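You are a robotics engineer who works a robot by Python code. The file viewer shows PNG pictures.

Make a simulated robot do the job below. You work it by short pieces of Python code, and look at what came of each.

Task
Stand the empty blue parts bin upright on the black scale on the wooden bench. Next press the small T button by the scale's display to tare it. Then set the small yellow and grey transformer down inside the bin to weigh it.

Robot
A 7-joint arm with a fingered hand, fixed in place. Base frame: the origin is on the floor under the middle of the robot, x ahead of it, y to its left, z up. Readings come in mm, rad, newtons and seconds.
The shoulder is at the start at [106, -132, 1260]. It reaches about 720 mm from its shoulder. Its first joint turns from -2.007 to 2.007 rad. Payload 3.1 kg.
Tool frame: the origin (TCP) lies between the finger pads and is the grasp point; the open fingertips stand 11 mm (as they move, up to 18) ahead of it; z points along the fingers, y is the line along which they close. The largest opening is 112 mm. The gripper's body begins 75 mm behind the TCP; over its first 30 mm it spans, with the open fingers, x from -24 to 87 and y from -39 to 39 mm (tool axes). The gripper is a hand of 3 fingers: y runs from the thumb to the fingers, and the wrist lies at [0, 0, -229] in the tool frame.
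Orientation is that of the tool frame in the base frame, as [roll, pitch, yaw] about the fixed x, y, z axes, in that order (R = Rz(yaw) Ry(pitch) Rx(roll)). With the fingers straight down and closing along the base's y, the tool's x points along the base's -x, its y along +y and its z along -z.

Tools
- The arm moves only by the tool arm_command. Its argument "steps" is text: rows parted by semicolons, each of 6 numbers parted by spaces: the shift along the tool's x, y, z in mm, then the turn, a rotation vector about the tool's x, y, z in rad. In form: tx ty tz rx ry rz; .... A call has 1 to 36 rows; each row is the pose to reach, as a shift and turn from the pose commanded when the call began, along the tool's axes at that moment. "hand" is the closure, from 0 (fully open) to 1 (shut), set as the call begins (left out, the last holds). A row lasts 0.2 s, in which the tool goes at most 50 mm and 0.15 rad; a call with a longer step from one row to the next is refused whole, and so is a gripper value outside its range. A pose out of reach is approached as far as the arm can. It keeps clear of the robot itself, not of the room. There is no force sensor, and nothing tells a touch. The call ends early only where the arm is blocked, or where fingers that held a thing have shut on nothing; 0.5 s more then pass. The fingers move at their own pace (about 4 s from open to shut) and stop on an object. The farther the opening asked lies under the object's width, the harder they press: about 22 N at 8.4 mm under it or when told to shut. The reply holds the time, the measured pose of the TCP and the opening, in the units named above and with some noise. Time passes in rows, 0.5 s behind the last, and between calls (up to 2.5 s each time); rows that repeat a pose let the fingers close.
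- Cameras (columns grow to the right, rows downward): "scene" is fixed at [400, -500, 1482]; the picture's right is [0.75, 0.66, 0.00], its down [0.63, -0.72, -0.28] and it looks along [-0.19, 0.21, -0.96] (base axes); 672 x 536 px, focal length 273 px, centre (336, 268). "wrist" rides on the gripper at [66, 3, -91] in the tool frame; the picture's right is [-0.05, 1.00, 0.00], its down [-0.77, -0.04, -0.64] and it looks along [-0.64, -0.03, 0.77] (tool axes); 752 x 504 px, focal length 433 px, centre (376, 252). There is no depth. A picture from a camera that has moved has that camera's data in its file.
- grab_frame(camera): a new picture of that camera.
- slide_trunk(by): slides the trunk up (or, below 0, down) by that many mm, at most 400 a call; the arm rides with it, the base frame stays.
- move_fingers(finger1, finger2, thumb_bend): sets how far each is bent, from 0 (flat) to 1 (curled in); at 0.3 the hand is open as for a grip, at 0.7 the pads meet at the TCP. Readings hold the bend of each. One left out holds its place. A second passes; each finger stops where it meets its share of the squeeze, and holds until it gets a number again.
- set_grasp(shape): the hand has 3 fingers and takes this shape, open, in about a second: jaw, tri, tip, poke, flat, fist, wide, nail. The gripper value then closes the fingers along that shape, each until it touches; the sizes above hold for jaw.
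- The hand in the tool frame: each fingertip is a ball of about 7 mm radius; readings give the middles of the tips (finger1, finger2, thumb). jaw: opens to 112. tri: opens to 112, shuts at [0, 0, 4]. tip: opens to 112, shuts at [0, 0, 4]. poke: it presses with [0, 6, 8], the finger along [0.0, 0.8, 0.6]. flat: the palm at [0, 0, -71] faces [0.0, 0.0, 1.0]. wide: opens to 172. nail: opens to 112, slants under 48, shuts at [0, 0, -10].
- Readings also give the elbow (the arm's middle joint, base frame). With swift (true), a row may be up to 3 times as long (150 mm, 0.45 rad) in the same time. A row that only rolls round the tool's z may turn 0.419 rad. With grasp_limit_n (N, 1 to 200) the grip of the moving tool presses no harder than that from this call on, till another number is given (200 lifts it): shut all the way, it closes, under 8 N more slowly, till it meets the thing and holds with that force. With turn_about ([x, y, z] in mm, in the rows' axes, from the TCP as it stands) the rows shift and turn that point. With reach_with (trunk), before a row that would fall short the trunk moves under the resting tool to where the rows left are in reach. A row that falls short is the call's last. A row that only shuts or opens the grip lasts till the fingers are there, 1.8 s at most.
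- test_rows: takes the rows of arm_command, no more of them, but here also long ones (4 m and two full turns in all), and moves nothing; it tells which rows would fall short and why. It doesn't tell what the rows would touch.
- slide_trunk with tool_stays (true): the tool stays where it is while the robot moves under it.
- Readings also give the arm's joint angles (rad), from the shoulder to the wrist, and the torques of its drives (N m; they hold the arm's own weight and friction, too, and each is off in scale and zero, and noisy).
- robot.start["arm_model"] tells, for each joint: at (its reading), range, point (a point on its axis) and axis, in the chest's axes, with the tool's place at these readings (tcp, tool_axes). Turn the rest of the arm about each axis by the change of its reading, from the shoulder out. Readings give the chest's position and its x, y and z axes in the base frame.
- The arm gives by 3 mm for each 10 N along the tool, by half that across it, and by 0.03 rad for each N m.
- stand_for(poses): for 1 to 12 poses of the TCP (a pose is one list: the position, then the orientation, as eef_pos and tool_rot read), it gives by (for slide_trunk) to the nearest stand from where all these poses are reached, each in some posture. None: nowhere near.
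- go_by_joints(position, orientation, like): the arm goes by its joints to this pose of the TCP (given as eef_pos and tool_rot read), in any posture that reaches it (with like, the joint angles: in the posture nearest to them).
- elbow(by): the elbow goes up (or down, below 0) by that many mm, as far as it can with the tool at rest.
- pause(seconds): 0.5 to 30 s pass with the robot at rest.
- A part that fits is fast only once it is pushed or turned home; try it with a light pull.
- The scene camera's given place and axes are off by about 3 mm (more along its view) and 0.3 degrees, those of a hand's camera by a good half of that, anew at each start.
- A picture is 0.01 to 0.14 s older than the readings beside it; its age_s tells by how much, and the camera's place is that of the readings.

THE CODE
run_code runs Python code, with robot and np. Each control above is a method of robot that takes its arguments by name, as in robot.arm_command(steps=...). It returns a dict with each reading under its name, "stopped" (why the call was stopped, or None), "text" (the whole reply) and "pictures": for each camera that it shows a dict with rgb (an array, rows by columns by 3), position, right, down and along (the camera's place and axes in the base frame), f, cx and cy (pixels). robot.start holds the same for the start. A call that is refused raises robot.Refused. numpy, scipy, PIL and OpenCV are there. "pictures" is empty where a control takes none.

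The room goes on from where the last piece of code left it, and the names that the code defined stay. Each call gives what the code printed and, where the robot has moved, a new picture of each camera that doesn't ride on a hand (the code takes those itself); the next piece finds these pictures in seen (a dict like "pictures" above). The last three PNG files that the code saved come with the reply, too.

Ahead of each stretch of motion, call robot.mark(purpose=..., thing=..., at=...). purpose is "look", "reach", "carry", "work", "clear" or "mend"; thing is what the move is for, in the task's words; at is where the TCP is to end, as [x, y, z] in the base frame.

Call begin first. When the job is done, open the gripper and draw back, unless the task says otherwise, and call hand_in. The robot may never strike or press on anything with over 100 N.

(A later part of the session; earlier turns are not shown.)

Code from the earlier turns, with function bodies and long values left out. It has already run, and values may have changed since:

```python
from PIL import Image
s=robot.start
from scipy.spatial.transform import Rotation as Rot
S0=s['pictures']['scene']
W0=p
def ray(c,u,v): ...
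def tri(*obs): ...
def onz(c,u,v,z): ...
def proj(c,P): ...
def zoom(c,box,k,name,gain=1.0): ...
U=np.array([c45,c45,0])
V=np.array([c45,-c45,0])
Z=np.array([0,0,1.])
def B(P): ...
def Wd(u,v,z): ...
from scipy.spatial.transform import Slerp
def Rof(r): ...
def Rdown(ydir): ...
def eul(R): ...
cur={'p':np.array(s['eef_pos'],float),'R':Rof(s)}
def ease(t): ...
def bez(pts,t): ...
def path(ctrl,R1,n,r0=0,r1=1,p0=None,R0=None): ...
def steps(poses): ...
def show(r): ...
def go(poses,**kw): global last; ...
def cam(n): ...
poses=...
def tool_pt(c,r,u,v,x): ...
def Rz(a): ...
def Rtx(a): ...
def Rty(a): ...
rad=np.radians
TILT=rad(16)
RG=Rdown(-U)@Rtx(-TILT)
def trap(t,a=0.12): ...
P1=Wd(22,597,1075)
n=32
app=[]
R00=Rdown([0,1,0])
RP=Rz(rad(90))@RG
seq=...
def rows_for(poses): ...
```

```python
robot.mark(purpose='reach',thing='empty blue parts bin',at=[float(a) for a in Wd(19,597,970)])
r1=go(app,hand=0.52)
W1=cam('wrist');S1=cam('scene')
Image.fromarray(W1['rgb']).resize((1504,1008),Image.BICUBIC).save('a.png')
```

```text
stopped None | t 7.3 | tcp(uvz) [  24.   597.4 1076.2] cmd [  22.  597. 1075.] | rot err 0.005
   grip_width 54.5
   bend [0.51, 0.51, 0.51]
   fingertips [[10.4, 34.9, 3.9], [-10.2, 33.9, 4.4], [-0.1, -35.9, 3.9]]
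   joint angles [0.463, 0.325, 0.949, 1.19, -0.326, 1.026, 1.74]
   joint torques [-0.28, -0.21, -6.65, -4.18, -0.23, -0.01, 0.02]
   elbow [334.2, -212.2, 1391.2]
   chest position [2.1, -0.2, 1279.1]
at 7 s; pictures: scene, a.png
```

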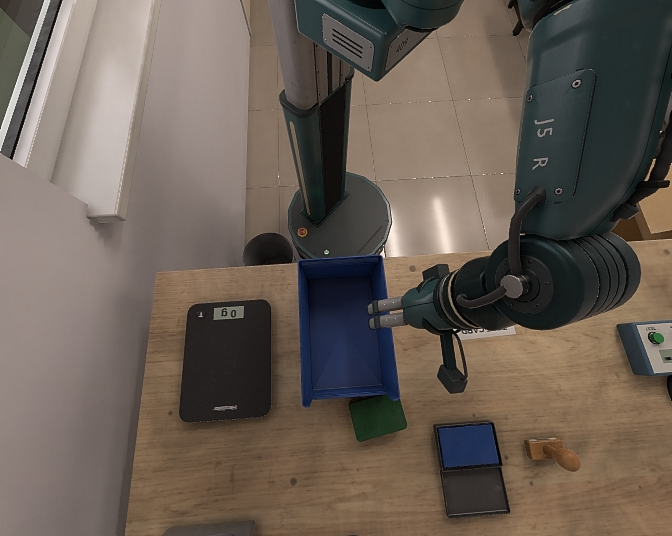

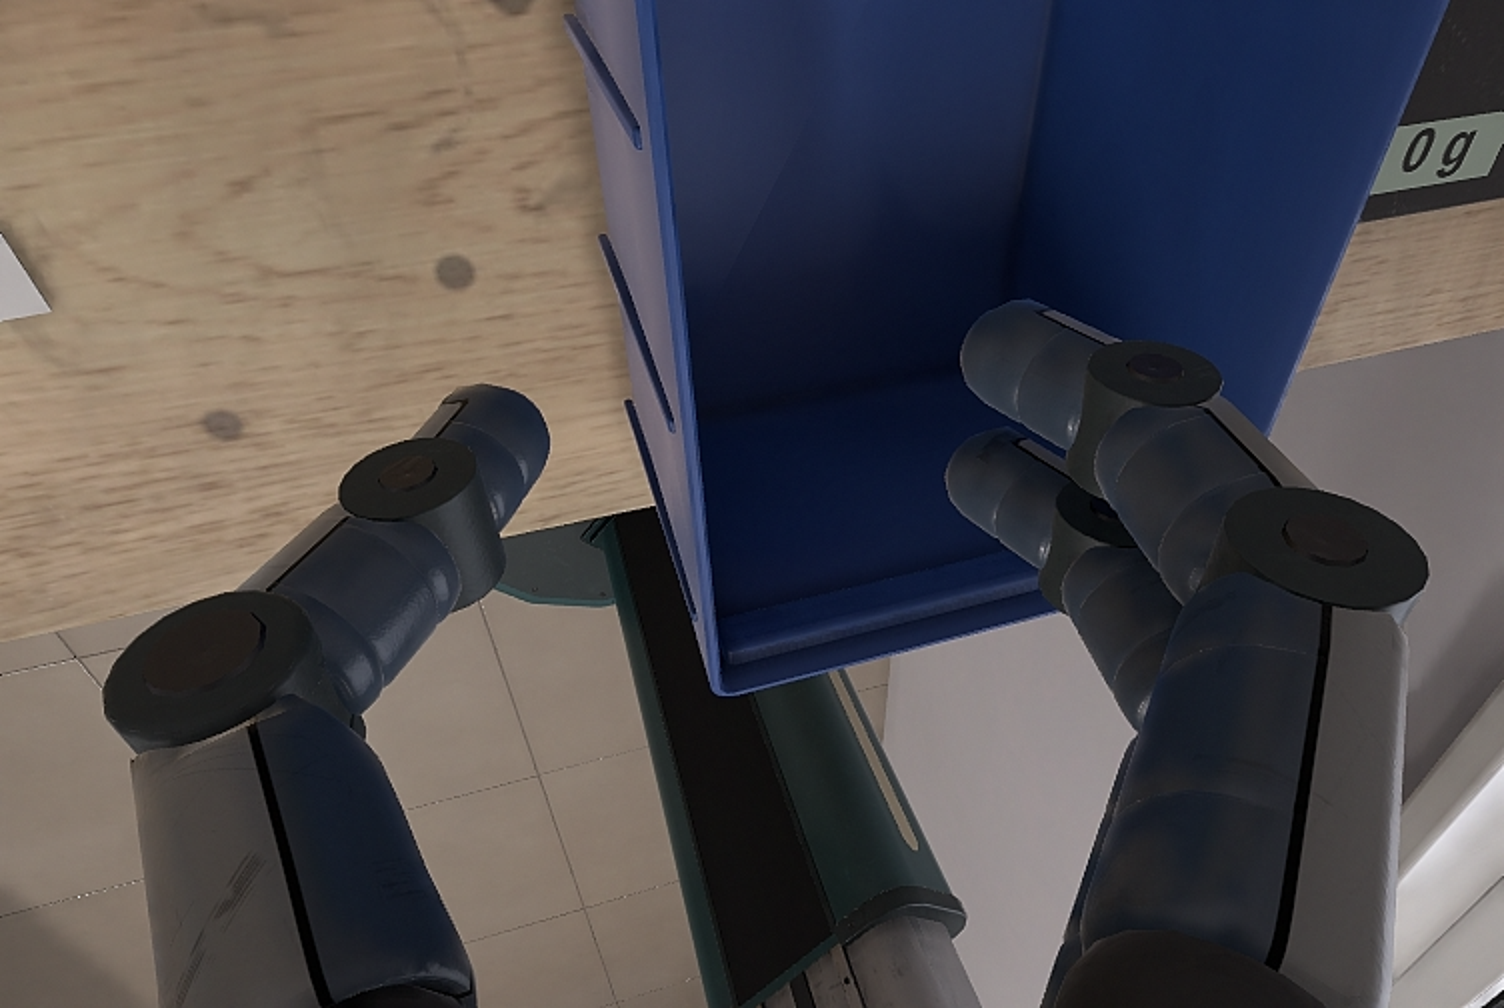

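```python
print('knots',B(tri((S0,397.2,304),(W0,316,222.5),(W1,227.5,136))[0]),tri((S0,397.2,304),(W0,316,222.5),(W1,227.5,136))[1],B(tri((W0,316,222.5),(W1,227.5,136))[0]))
print('knots',B(tri((S0,412.4,268.4),(W0,409,198),(W1,111,212.5))[0]),B(tri((W0,409,198),(W1,111,212.5))[0]))
x,e=tri((W0,302,232),(W1,358.5,346));print('rim corner',B(x),e)
print('rim',[B(onz(W1,*q,1026)) for q in [(318,0),(326,0),(345,200),(350,200)]])
print('left rim',[B(onz(W1,*q,1026)) for q in [(724,0),(637,215)]])
print('rib feet',[B(onz(W1,*q,903)) for q in [(284,8),(301,118),(314,201)]])
def onu(c,a,b,u):
    o,d=ray(c,a,b);return o+d*(u-o@U)/(d@U)
def onv(c,a,b,v):
    o,d=ray(c,a,b);return o+d*(v-o@V)/(d@V)
print('rib tops',[B(onu(W1,*q,23)) for q in [(319,73),(336,215),(347,309)]])
x,e=tri((S0,213.9,307.8),(W1,744,87.5));print('display corner',B(x),e)
print('thumb',[tool_pt(W1,r1,*q,10) for q in [(204,236),(102,326)]],'f1',[tool_pt(W1,r1,*q,20) for q in [(578,183),(663,270)]])
zoom(W1,(660,20,752,130),9,'a.png',1.8)
zoom(S1,(350,230,540,410),6,'b.png',1.6)
```

```text
knots [ 67.5 555.2 899.4] [1.6, 1.2, 1.0] [ 68.2 555.9 899.1]
knots [136.2 488.4 868.4] [150.1 499.  855.5]
rim corner [  22.4  487.1 1022.8] [0.5, 0.5]
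rim [array([  23.4,  643.2, 1026. ]), array([  21.2,  643. , 1026. ]), array([  21.7,  577.5, 1026. ]), array([  19.8,  577.1, 1026. ])]
left rim [array([-122.3,  630.6, 1026. ]), array([-123.4,  537. , 1026. ])]
rib feet [array([ 22.3, 621.2, 903. ]), array([ 22.5, 561.9, 903. ]), array([ 22.6, 502.1, 903. ])]
rib tops [array([  23. ,  618.3, 1007.4]), array([  23. ,  558.2, 1006.5]), array([  23. ,  496.6, 1004.6])]
display corner [-319.   537.3  912.3] [0.0, 0.0]
thumb [array([ 10. , -37.6, -10.6]), array([ 10. , -48.1, -36.6])] f1 [array([ 20. ,  43.2, -10.6]), array([ 20. ,  46.7, -37.6])]
at 7 s; pictures: a.png, b.png
```

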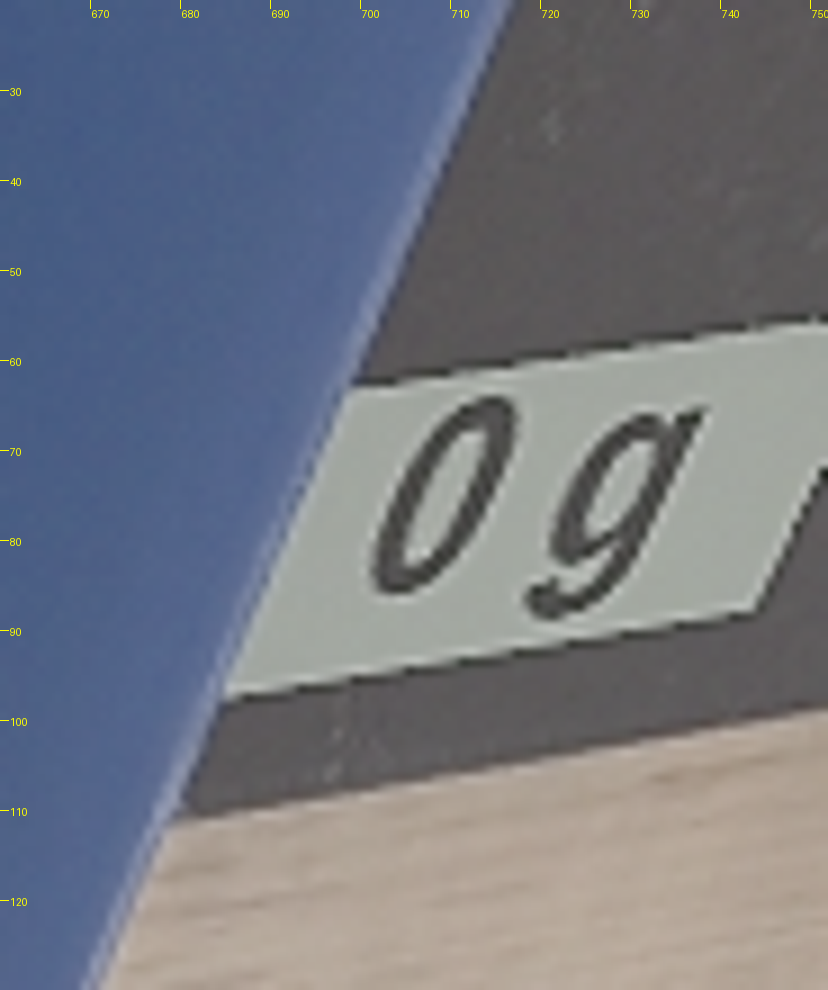

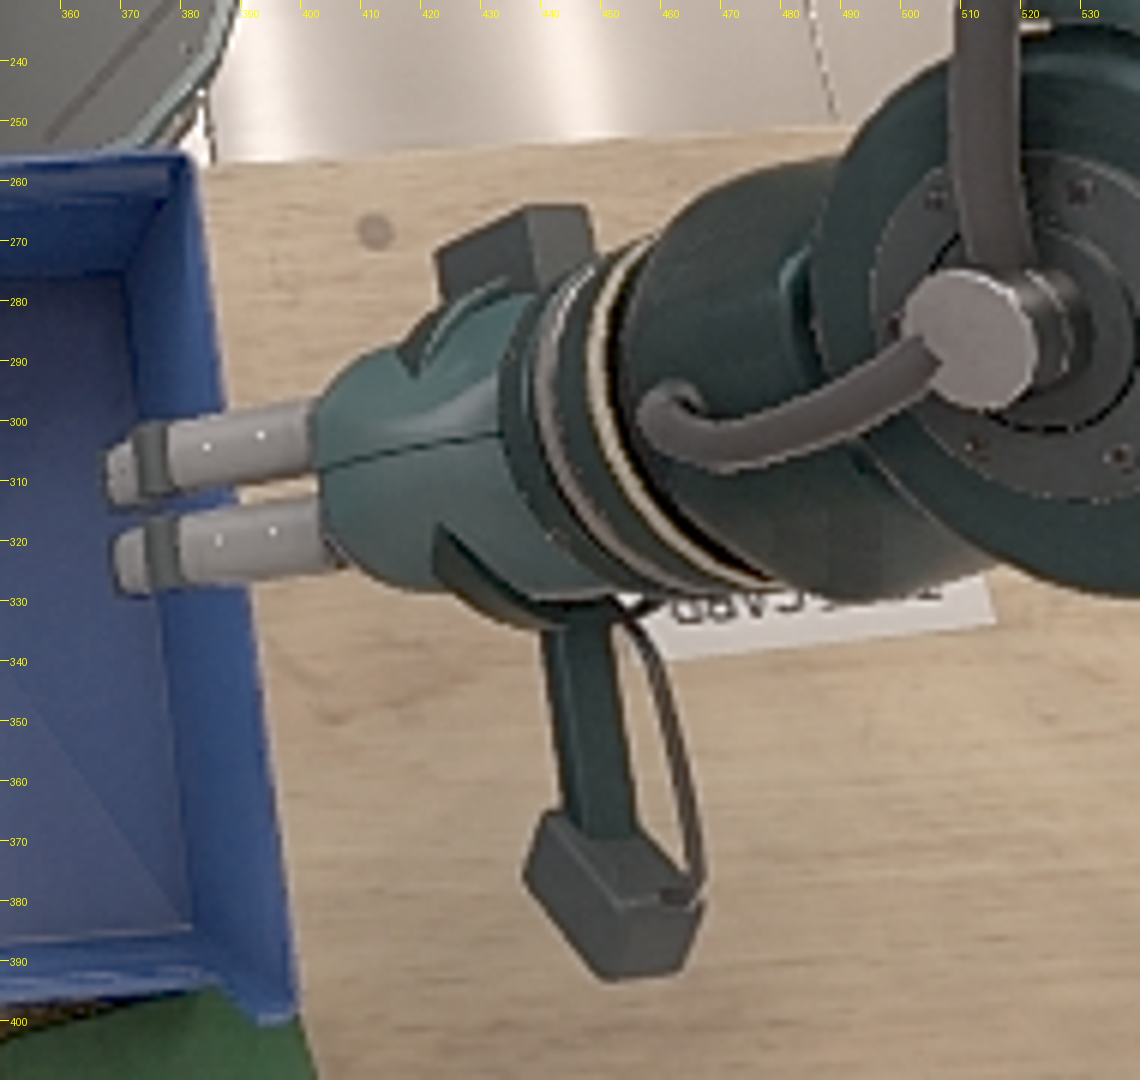

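```python
ZB=900
r2=go(path([Wd(18.3,596,964)],RG,8),hand=0.72)
r2=go([(cur['p'],cur['R'])],hand=1.0)
W2=cam('wrist');S2=cam('scene')
zoom(W2,(0,0,752,504),2,'a.png',1.5)
zoom(S2,(280,230,470,450),5,'b.png',1.6)
```

```text
stopped None | t 9.3 | tcp(uvz) [ 18.7 596.9 964.2] cmd [ 18.3 596.  964. ] | rot err 0.005
   grip_width 30.9
   bend [0.59, 0.59, 0.59]
   fingertips [[9.8, 22.0, 3.8], [-10.3, 22.3, 3.9], [0.8, -23.6, 3.9]]
   joint angles [0.478, 0.314, 1.258, 1.094, -0.382, 0.827, 1.827]
   joint torques [-0.4, -0.15, -7.09, -3.69, -0.22, -0.03, 0.03]
   elbow [347.6, -232.4, 1319.7]
   chest position [2.1, -0.3, 1279.1]
stopped None | t 11.2 | tcp(uvz) [ 19.  597.  963.8] cmd [ 18.3 596.  964. ] | rot err 0.005
   grip_width 1.3
   bend [0.71, 0.71, 0.69]
   fingertips [[10.2, 5.3, 4.6], [-9.5, 5.2, 3.8], [0.2, -7.5, 2.7]]
   joint angles [0.478, 0.316, 1.258, 1.094, -0.382, 0.826, 1.826]
   joint torques [0.35, -0.06, -7.56, -4.12, -0.27, 0.01, -0.03]
   elbow [347.6, -232.4, 1319.7]
   chest position [2.5, -0.4, 1279.1]
at 11 s; pictures: scene, a.png, b.png
```

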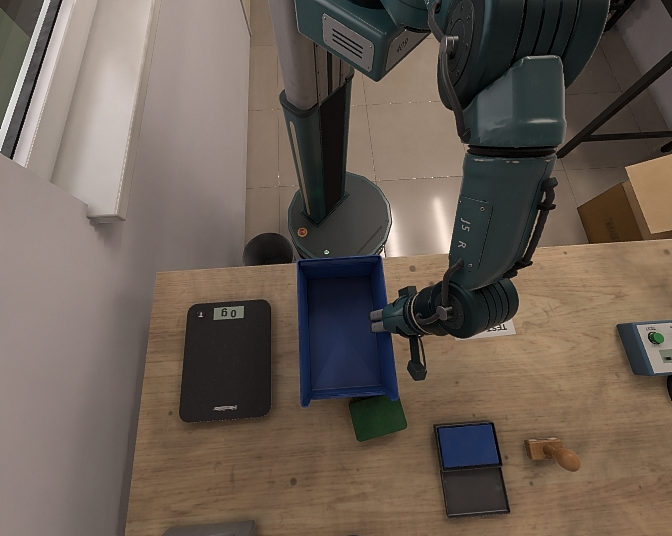

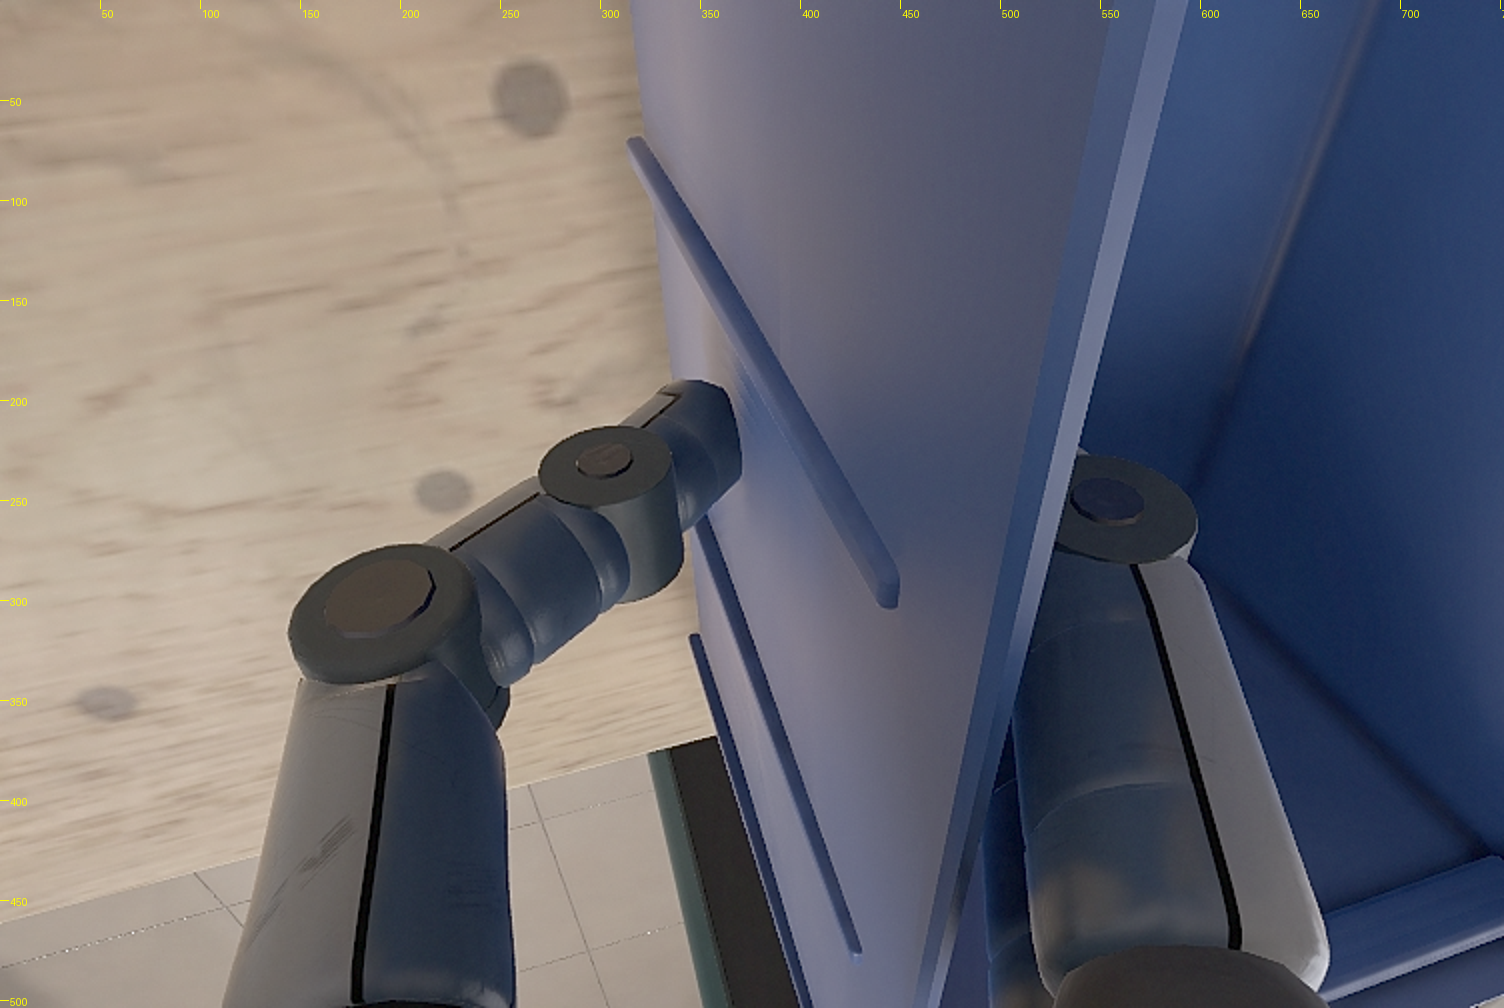

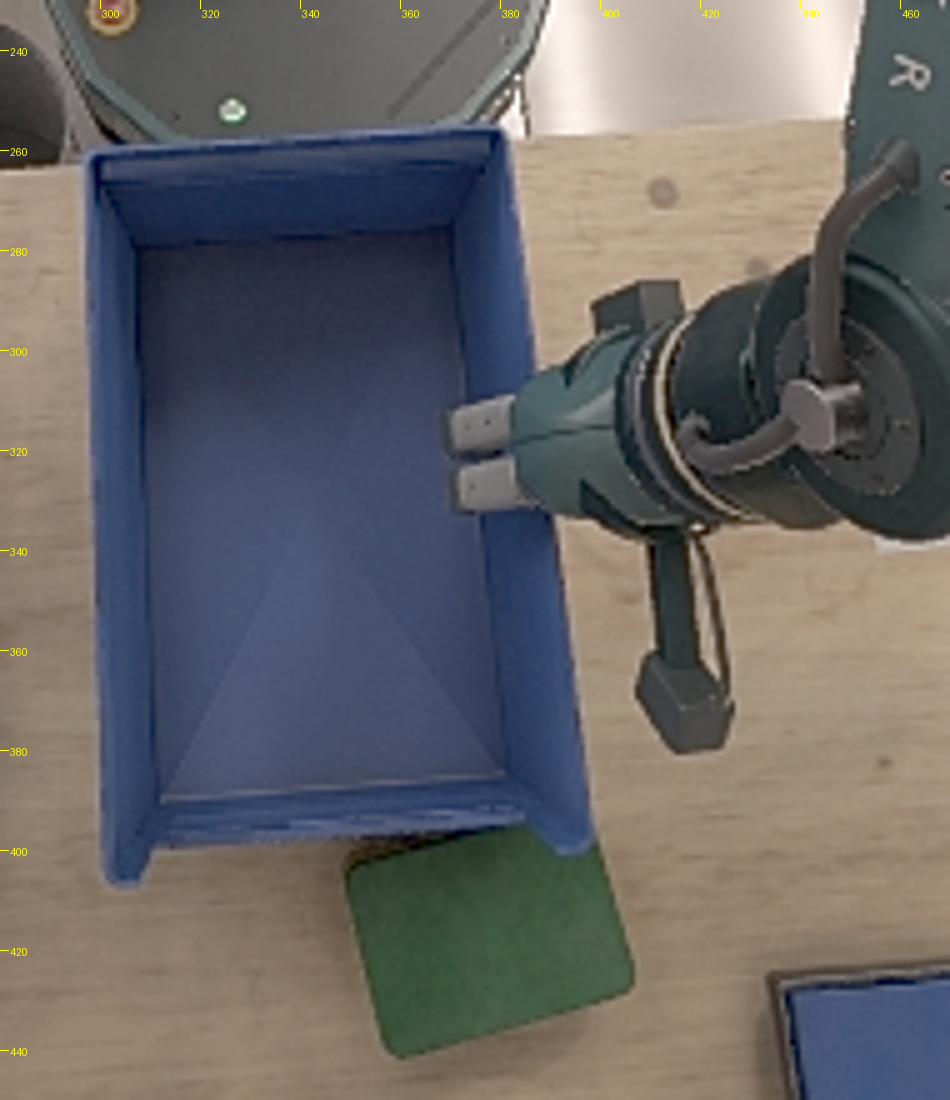

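```python
x,e=tri((W0,316,222.5),(W1,227.5,136),(W2,221.5,246));print('knot',B(x),e)
robot.mark(purpose='carry',thing='empty blue parts bin',at=[float(a) for a in Wd(-280,583,979)])
r3=go(path([Wd(18.3,596,1005),Wd(10,595,1030)],RG,7))
W3=cam('wrist');S3=cam('scene')
zoom(W3,(0,0,752,504),2,'a.png',1.5)
zoom(S3,(260,220,480,460),5,'b.png',1.6)
```

```text
knot [ 68.5 555.8 899.4] [0.3, 1.0, 0.7]
stopped None | t 13.1 | tcp(uvz) [  11.1  596.7 1030.6] cmd [  10.  595. 1030.] | rot err 0.006
   grip_width 1.4
   bend [0.71, 0.71, 0.69]
   fingertips [[10.2, 5.3, 4.6], [-9.4, 4.5, 3.9], [-0.2, -7.4, 1.4]]
   joint angles [0.464, 0.349, 1.052, 1.196, -0.354, 0.918, 1.759]
   joint torques [-0.06, -0.47, -7.49, -5.69, -0.56, 0.19, 0.05]
   elbow [336.2, -223.1, 1368.6]
   chest position [3.1, -1.8, 1279.7]
at 13 s; pictures: scene, a.png, b.png
```

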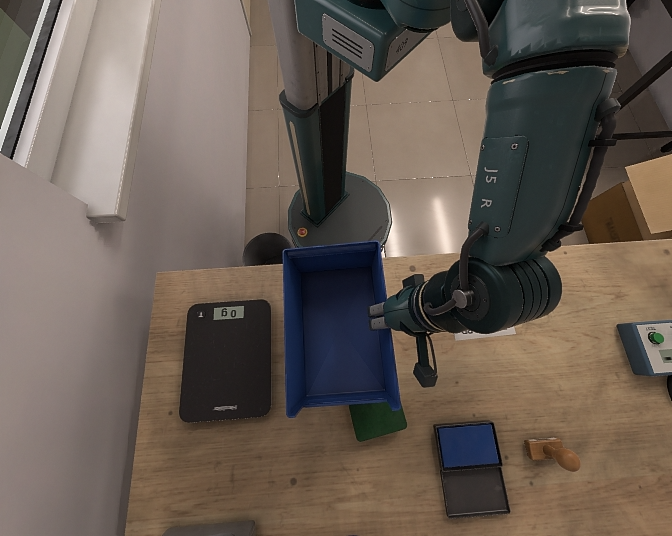

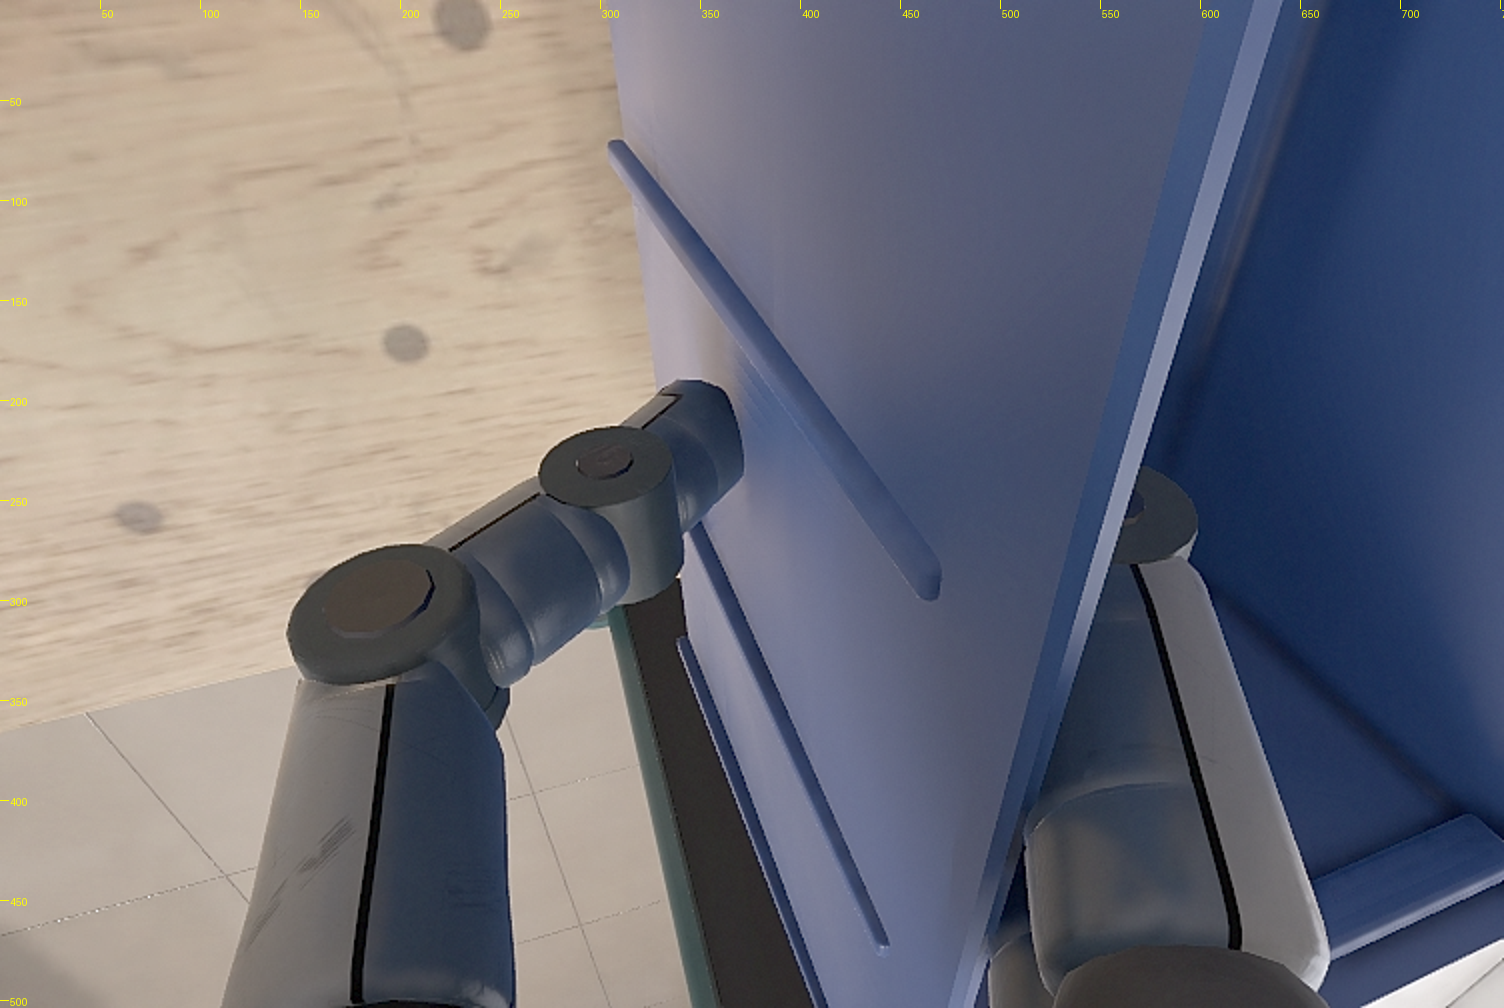

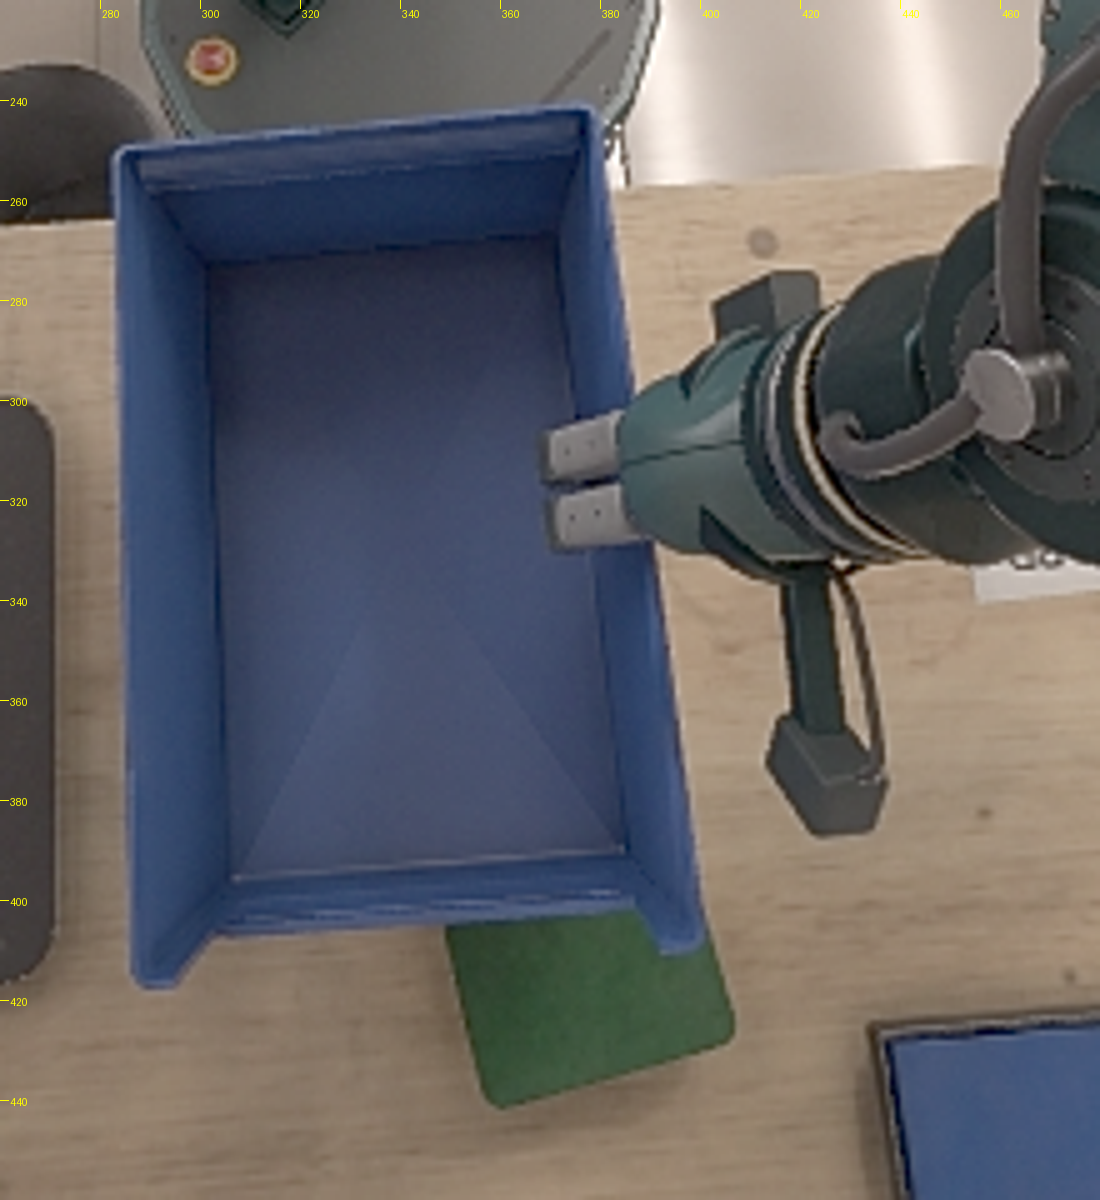

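```python
RP=Rdown(V)@Rtx(-rad(19.3))
pp=path([Wd(-60,585,1050),Wd(-270,581,1055),Wd(-281,581,1010)],RP,20,0,0.95)
print(steps(pp));t=robot.test_rows(steps=rows_for(pp))['text'];print(t)
if t.startswith('every'):
    r4=go(pp)
    W4=cam('wrist');S4=cam('scene')
    zoom(W4,(0,0,752,504),2,'a.png',1.5)
    zoom(S4,(80,250,340,470),5,'b.png',1.6)
```

```text
(np.float64(23.647118887510835), 0.12978379839425352)
every row is in reach
fingertips at the last pose, as now bent (base frame): [[225.0, -606.0, 1009.0], [210.0, -619.0, 1008.0], [210.0, -604.0, 1007.0]]
stopped None | t 18.1 | tcp(uvz) [-279.1  581.9 1009.5] cmd [-281.  581. 1010.] | rot err 0.007
   grip_width 1.1
   bend [0.71, 0.71, 0.69]
   fingertips [[9.7, 4.1, 3.7], [-9.4, 4.5, 3.9], [-0.3, -6.7, 3.2]]
   joint angles [1.382, 0.007, 1.127, 1.152, 0.33, 0.604, -0.85]
   joint torques [-0.22, -0.41, -7.88, -6.1, 0.18, -0.41, 0.05]
   elbow [128.5, -359.6, 1350.0]
   chest position [-0.1, -3.0, 1280.7]
at 18 s; pictures: scene, a.png, b.png
```

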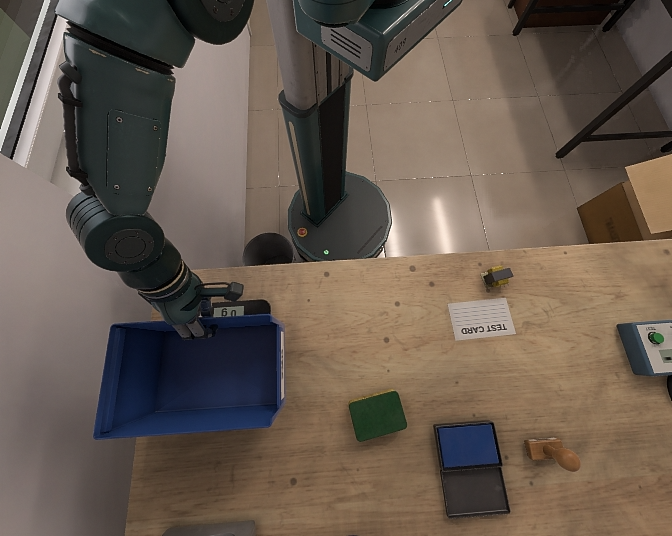

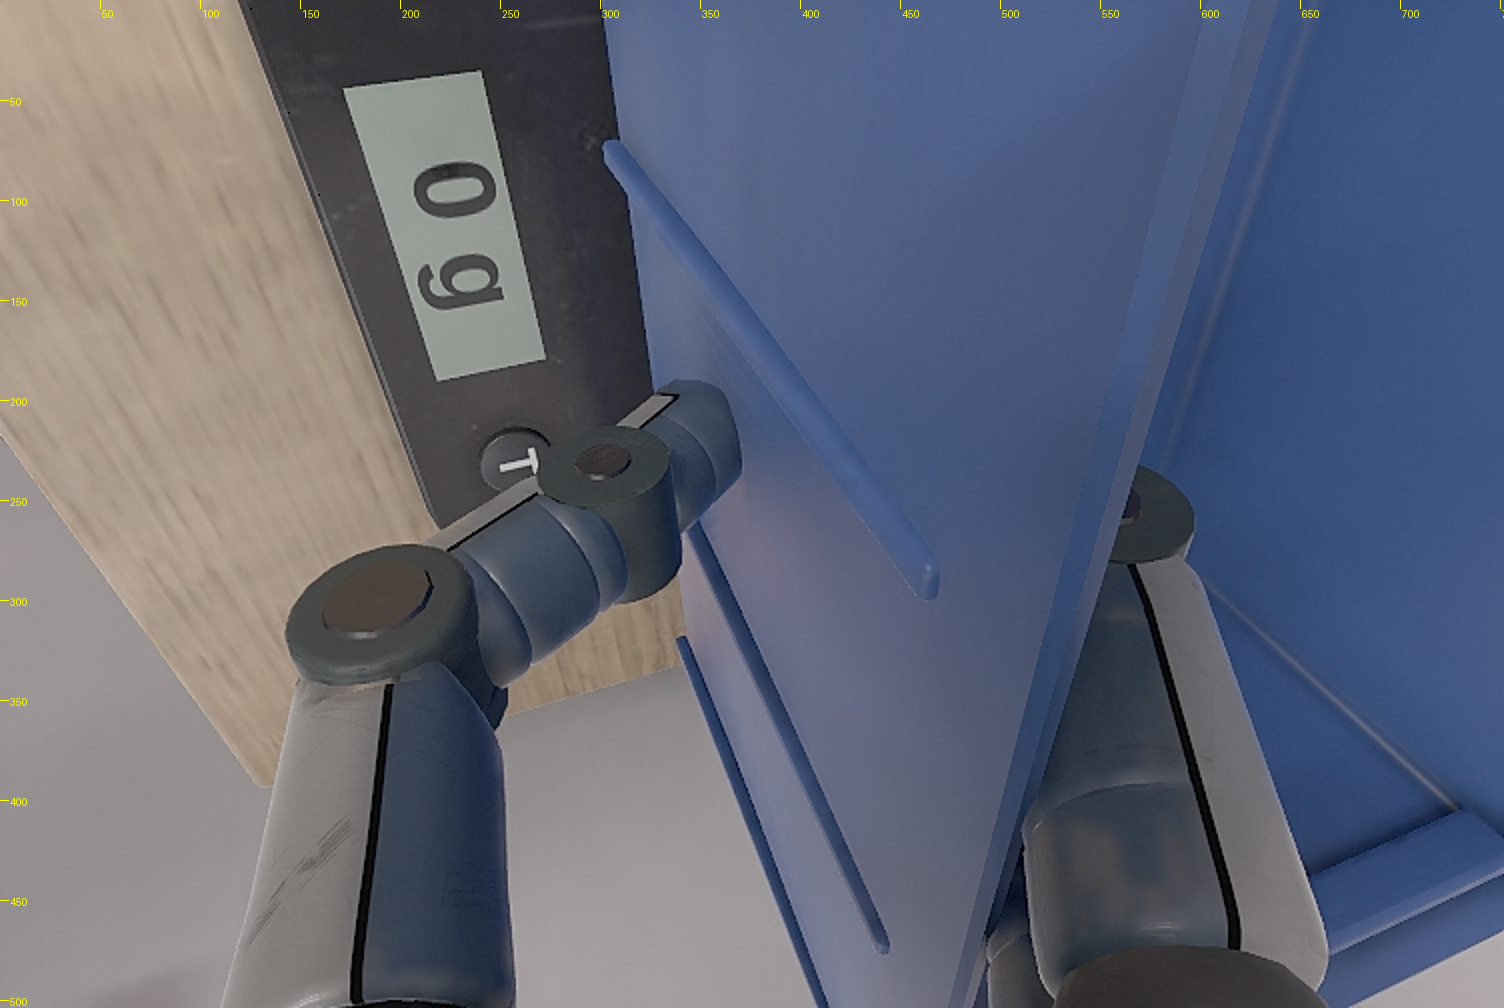

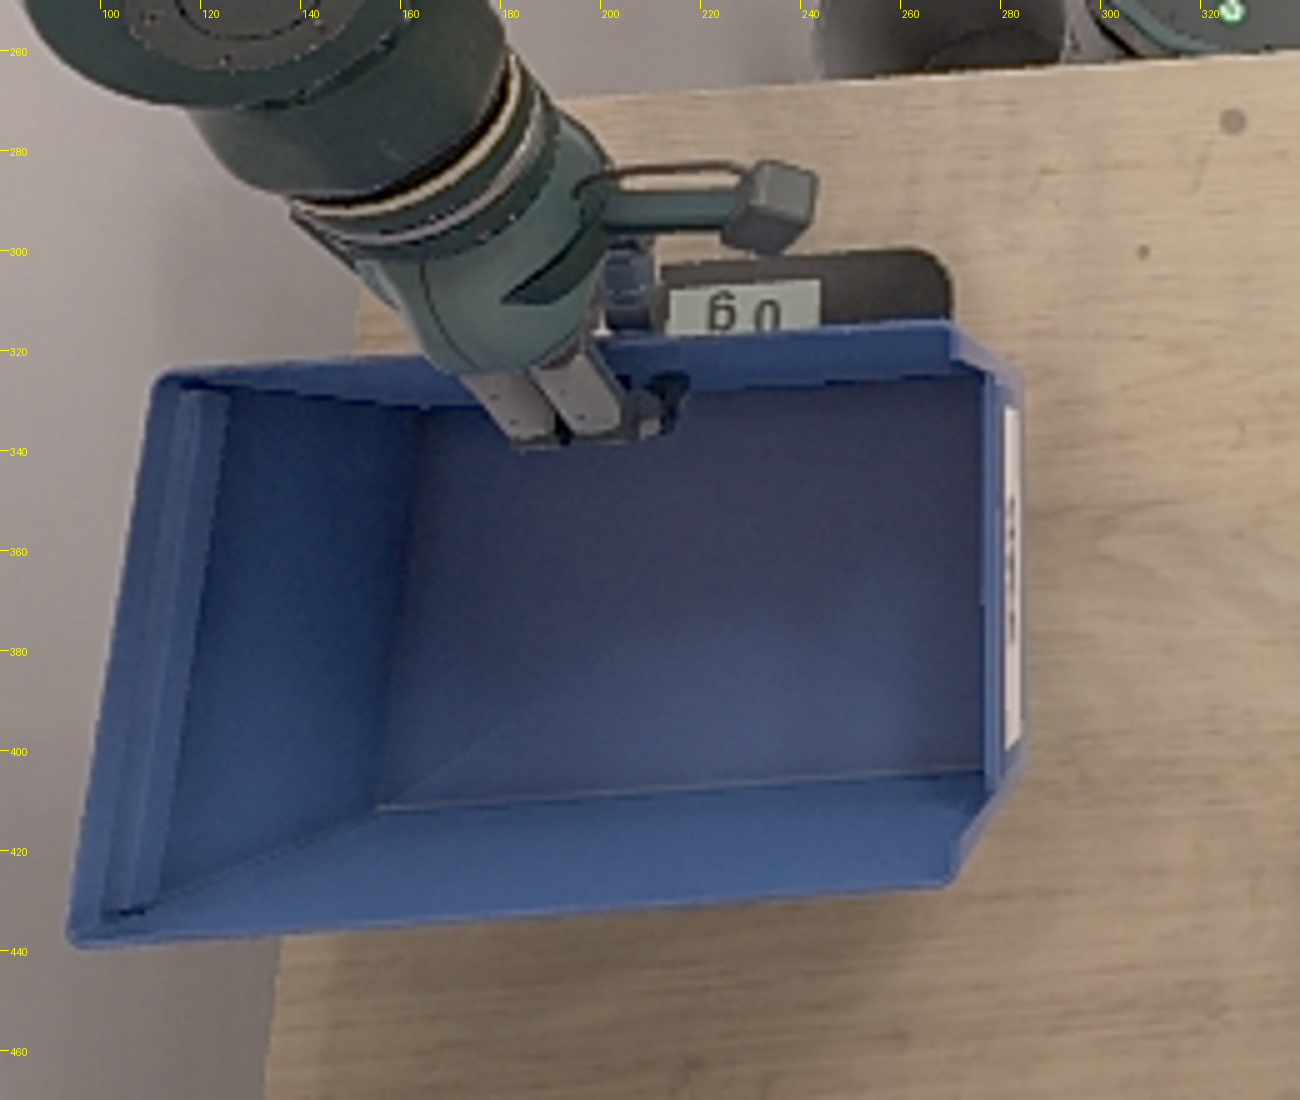

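```python
for n,a,b in [('NL',(213.9,307.8),(218.5,190.5)),('NR',(244,305.7),(171.5,44.3)),('FL',(213.2,320),(273,179.3)),('FR',(243.8,318),(240.7,35.5)),('T',(200.8,314.5),(259,231))]:
    x,e=tri((S0,*a),(W4,*b));print(n,B(x),e,[B(onz(W4,*b,z)) for z in (912,916,920)])
x,e=tri((W1,744,87.5),(W4,218.5,190.5));print(B(x),e)
x,e=tri((W1,744,87.5),(W4,218.5,190.5),(S0,213.9,307.8));print(B(x),e)
print('bench corner',B(onz(W4,130,394,900)),B(onz(S0,157,272,900)))
zr=1023+45.7
print('rim',[B(onz(S4,*q,zr)) for q in [(111,324),(93,439),(270,427),(270.5,314)]])
print('floor',[B(onz(S4,*q,zr-120)) for q in [(164,331.5),(155.5,411.5),(277,403.5)]])
```

```text
NL [-322.6  537.2  899.6] [2.6, 2.6] [array([-313.9,  540.3,  912. ]), array([-311.7,  540.6,  916. ]), array([-309.6,  541. ,  920. ])]
NR [-243.8  544.1  951.4] [0.0, 0.0] [array([-252. ,  540.7,  912. ]), array([-251.2,  541. ,  916. ]), array([-250.4,  541.4,  920. ])]
FL [-316.5  563.9  912.3] [2.6, 2.6] [array([-314. ,  565.1,  912. ]), array([-311.9,  565. ,  916. ]), array([-309.7,  564.8,  920. ])]
FR [-248.5  565.   933.6] [1.0, 1.0] [array([-252.2,  565.5,  912. ]), array([-251.3,  565.3,  916. ]), array([-250.5,  565.1,  920. ])]
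T [-346.6  550.5  906.1] [2.5, 2.5] [array([-340.7,  552.7,  912. ]), array([-337.9,  552.8,  916. ]), array([-335.1,  552.9,  920. ])]
[-310.3  540.6  918.3] [0.3, 0.3]
[-315.3  538.9  914.6] [0.5, 2.9, 2.6]
bench corner [-446.2  450.5  900. ] [-454.3  446.8  900. ]
rim [array([-402.1,  578.1, 1068.7]), array([-401.5,  729.1, 1068.7]), array([-166.4,  731.2, 1068.7]), array([-165.4,  579.8, 1068.7])]
floor [array([-395.4,  582.4,  948.7]), array([-395.4,  720.3,  948.7]), array([-181.7,  722.4,  948.7])]
at 18 s; pictures: none, as the robot has not moved
```

```python
from scipy.optimize import least_squares
CAMS=dict(S=S0,W0=W0,W1=W1,W2=W2,W3=W3,W4=W4)
OBS={ # name:(plane,[(cam,u,v)])
'c1':('b',[('S',447.8,303.8),('W0',394,286),('W1',25.5,155.5)]),
'c2':('b',[('S',506,297.5),('W0',476.2,337.5)]),
'c3':('b',[('S',516.2,333.8),('W0',430,368)]),
'c4':('b',[('S',455.7,340.5),('W0',348,322)]),
'k1':('b',[('S',397.3,303.9),('W0',316,222.5),('W1',227.5,136),('W2',221.5,246),('W3',202.7,171.5)]),
'k2':('b',[('S',412.5,268.5),('W0',409,198),('W2',53,352),('W3',69.5,259),('W1',111,212.5)][:2]),
'k3':('b',[('S',431.7,284.3),('W0',407.5,245.5),('W2',53,352),('W3',69.5,259),('W1',111,212.5)]),
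'k4':('b',[('S',326.5,274.3),('W0',213.5,38.5)]),
'k5':('b',[('S',479.9,264.3),('W0',513,283.3)]),
'bc':('b',[('S',157,272),('W4',130,394)]),
'NL':('s',[('S',213.9,307.8),('W4',218.5,190.5),('W1',744,87.7)]),
'NR':('s',[('S',244,305.7),('W4',171.5,44.3)]),
'FL':('s',[('S',213.2,320),('W4',273,179.3)]),
'FR':('s',[('S',243.8,318),('W4',240.7,35.5)]),
'T':(None,[('S',200.8,314.5),('W4',259,231)]),
't1':('t',[('S',492,272.5),('W0',497.3,323.5)]),'t2':('t',[('S',510,268),('W0',527.5,337)]),
't3':('t',[('S',513.7,276.3),('W0',514.5,347.7)]),'t4':('t',[('S',495.3,281.2),('W0',484.5,334)]),
}
def corr(c,e):
    M=np.column_stack([c['right'],c['down'],c['along']]);M2=M@Rot.from_rotvec(e[3:6]).as_matrix()
    d=dict(c);d['position']=np.array(c['position'])+M@e[:3];d['right'],d['down'],d['along']=M2.T;return d
def BA():
    global ES,EW,PT
    names=list(OBS);wn=[k for k in CAMS if k!='S'];pl=sorted({v[0] for v in OBS.values() if v[0]})
    X0=np.array([tri(*[(CAMS[c],u,v) for c,u,v in OBS[n][1]])[0] for n in names])
    z0=[np.mean([X0[i,2] for i,n in enumerate(names) if OBS[n][0]==q]) for q in pl]
    x0=np.r_[np.zeros(12+6*len(wn)),z0,X0.ravel()]
    def f(x,vb=False):
        es,ew=x[:6],x[6:12];ee=x[12:12+6*len(wn)].reshape(-1,6);k=12+6*len(wn);zs=dict(zip(pl,x[k:k+len(pl)]));X=x[k+len(pl):].reshape(-1,3)
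        C={'S':corr(CAMS['S'],es)};C.update({w:corr(CAMS[w],ew+ee[i]) for i,w in enumerate(wn)})
        r=list(es/[2.5,2.5,4,.004,.004,.004])+list(ew/[1.5,1.5,2,.0025,.0025,.0025])+list((ee/[.5,.5,.5,.002,.002,.002]).ravel())
        for n,P in zip(names,X):
            es_=[(proj(C[c],P)-[u,v]) for c,u,v in OBS[n][1]]
            for (c,_,_),e in zip(OBS[n][1],es_): r+=list(e/(0.35 if c=='S' else 0.7))
            if OBS[n][0]: r.append((P[2]-zs[OBS[n][0]])/0.2)
            if vb: print(n,B(P),np.round([np.linalg.norm(e) for e in es_],1))
        return np.array(r)
    sol=least_squares(f,x0,x_scale='jac',loss='soft_l1',f_scale=2);f(sol.x,True)
    cov=np.linalg.inv(sol.jac.T@sol.jac);k=12+6*len(wn)
    for i,q in enumerate(pl): print(q,round(sol.x[k+i],1),'+-',round(np.sqrt(cov[k+i,k+i]),1))
    ES,EW=sol.x[:6],sol.x[6:12];PT=dict(zip(names,sol.x[k+len(pl):].reshape(-1,3)))
    print(ES[:3],np.degrees(ES[3:]).round(2).tolist(),EW[:3],np.degrees(EW[3:]).round(2).tolist())
BA()
```

```text
c1 [175.5 562.9 900.3] [0.2 1.6 0.6]
c2 [302.8 559.1 900.2] [0.3 0.6]
c3 [305.8 634.7 900.2] [0.1 0.5]
c4 [177.9 639.1 900.2] [0.1 0.3]
k1 [ 68.9 556.2 900.2] [0.2 0.6 0.4 0.1 0.1]
k2 [112.5 480.  900.2] [0.1 0.2]
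k3 [149.4 518.6 900.2] [0.2 0.6 0.3 0.1 0.4]
k4 [-77.3 480.3 900.2] [0.2 0.2]
k5 [263.6 480.4 900.2] [0.3 0.5]
bc [-447.9  449.3  900.2] [0.1 0.1]
NL [-312.8  539.7  915.3] [0.1 0.2 0.2]
NR [-251.6  539.9  915.3] [0.2 0.1]
FL [-312.9  564.3  915.3] [0.1 0.1]
FR [-251.6  564.5  915.3] [0.3 0.2]
T [-337.8  552.   917.4] [0.1 0.1]
t1 [265.  509.7 933.9] [0.1 0.3]
t2 [304.9 502.1 933.9] [0.2 0.5]
t3 [308.3 520.7 933.9] [0.1 0.3]
t4 [267.8 528.3 933.9] [0.1 0.2]
b 900.2 +- 1.9
s 915.3 +- 2.4
t 933.9 +- 2.0
[1.  1.2 2.9] [-0.07, 0.19, -0.01] [-0.1  0.5 -0.8] [0.03, -0.01, -0.15]
at 18 s; pictures: none, as the robot has not moved
```

```python
r5=go(path([Wd(-281,581,978.5)],RP,7))
W5=cam('wrist')
zoom(W5,(0,0,752,504),2,'a.png',1.5)
```

```text
stopped None | t 19.7 | tcp(uvz) [-279.2  581.8  981.5] cmd [-281.   581.   978.5] | rot err 0.005
   grip_width 1.0
   bend [0.71, 0.71, 0.69]
   fingertips [[10.1, 4.8, 4.0], [-9.4, 4.5, 3.9], [-0.3, -6.7, 3.2]]
   joint angles [1.386, 0.005, 1.22, 1.11, 0.358, 0.557, -0.883]
   joint torques [0.38, -0.73, -7.79, -4.69, 0.19, -0.29, 0.0]
   elbow [127.9, -363.9, 1330.7]
   chest position [-0.1, -2.9, 1280.7]
at 20 s; pictures: scene, a.png
```

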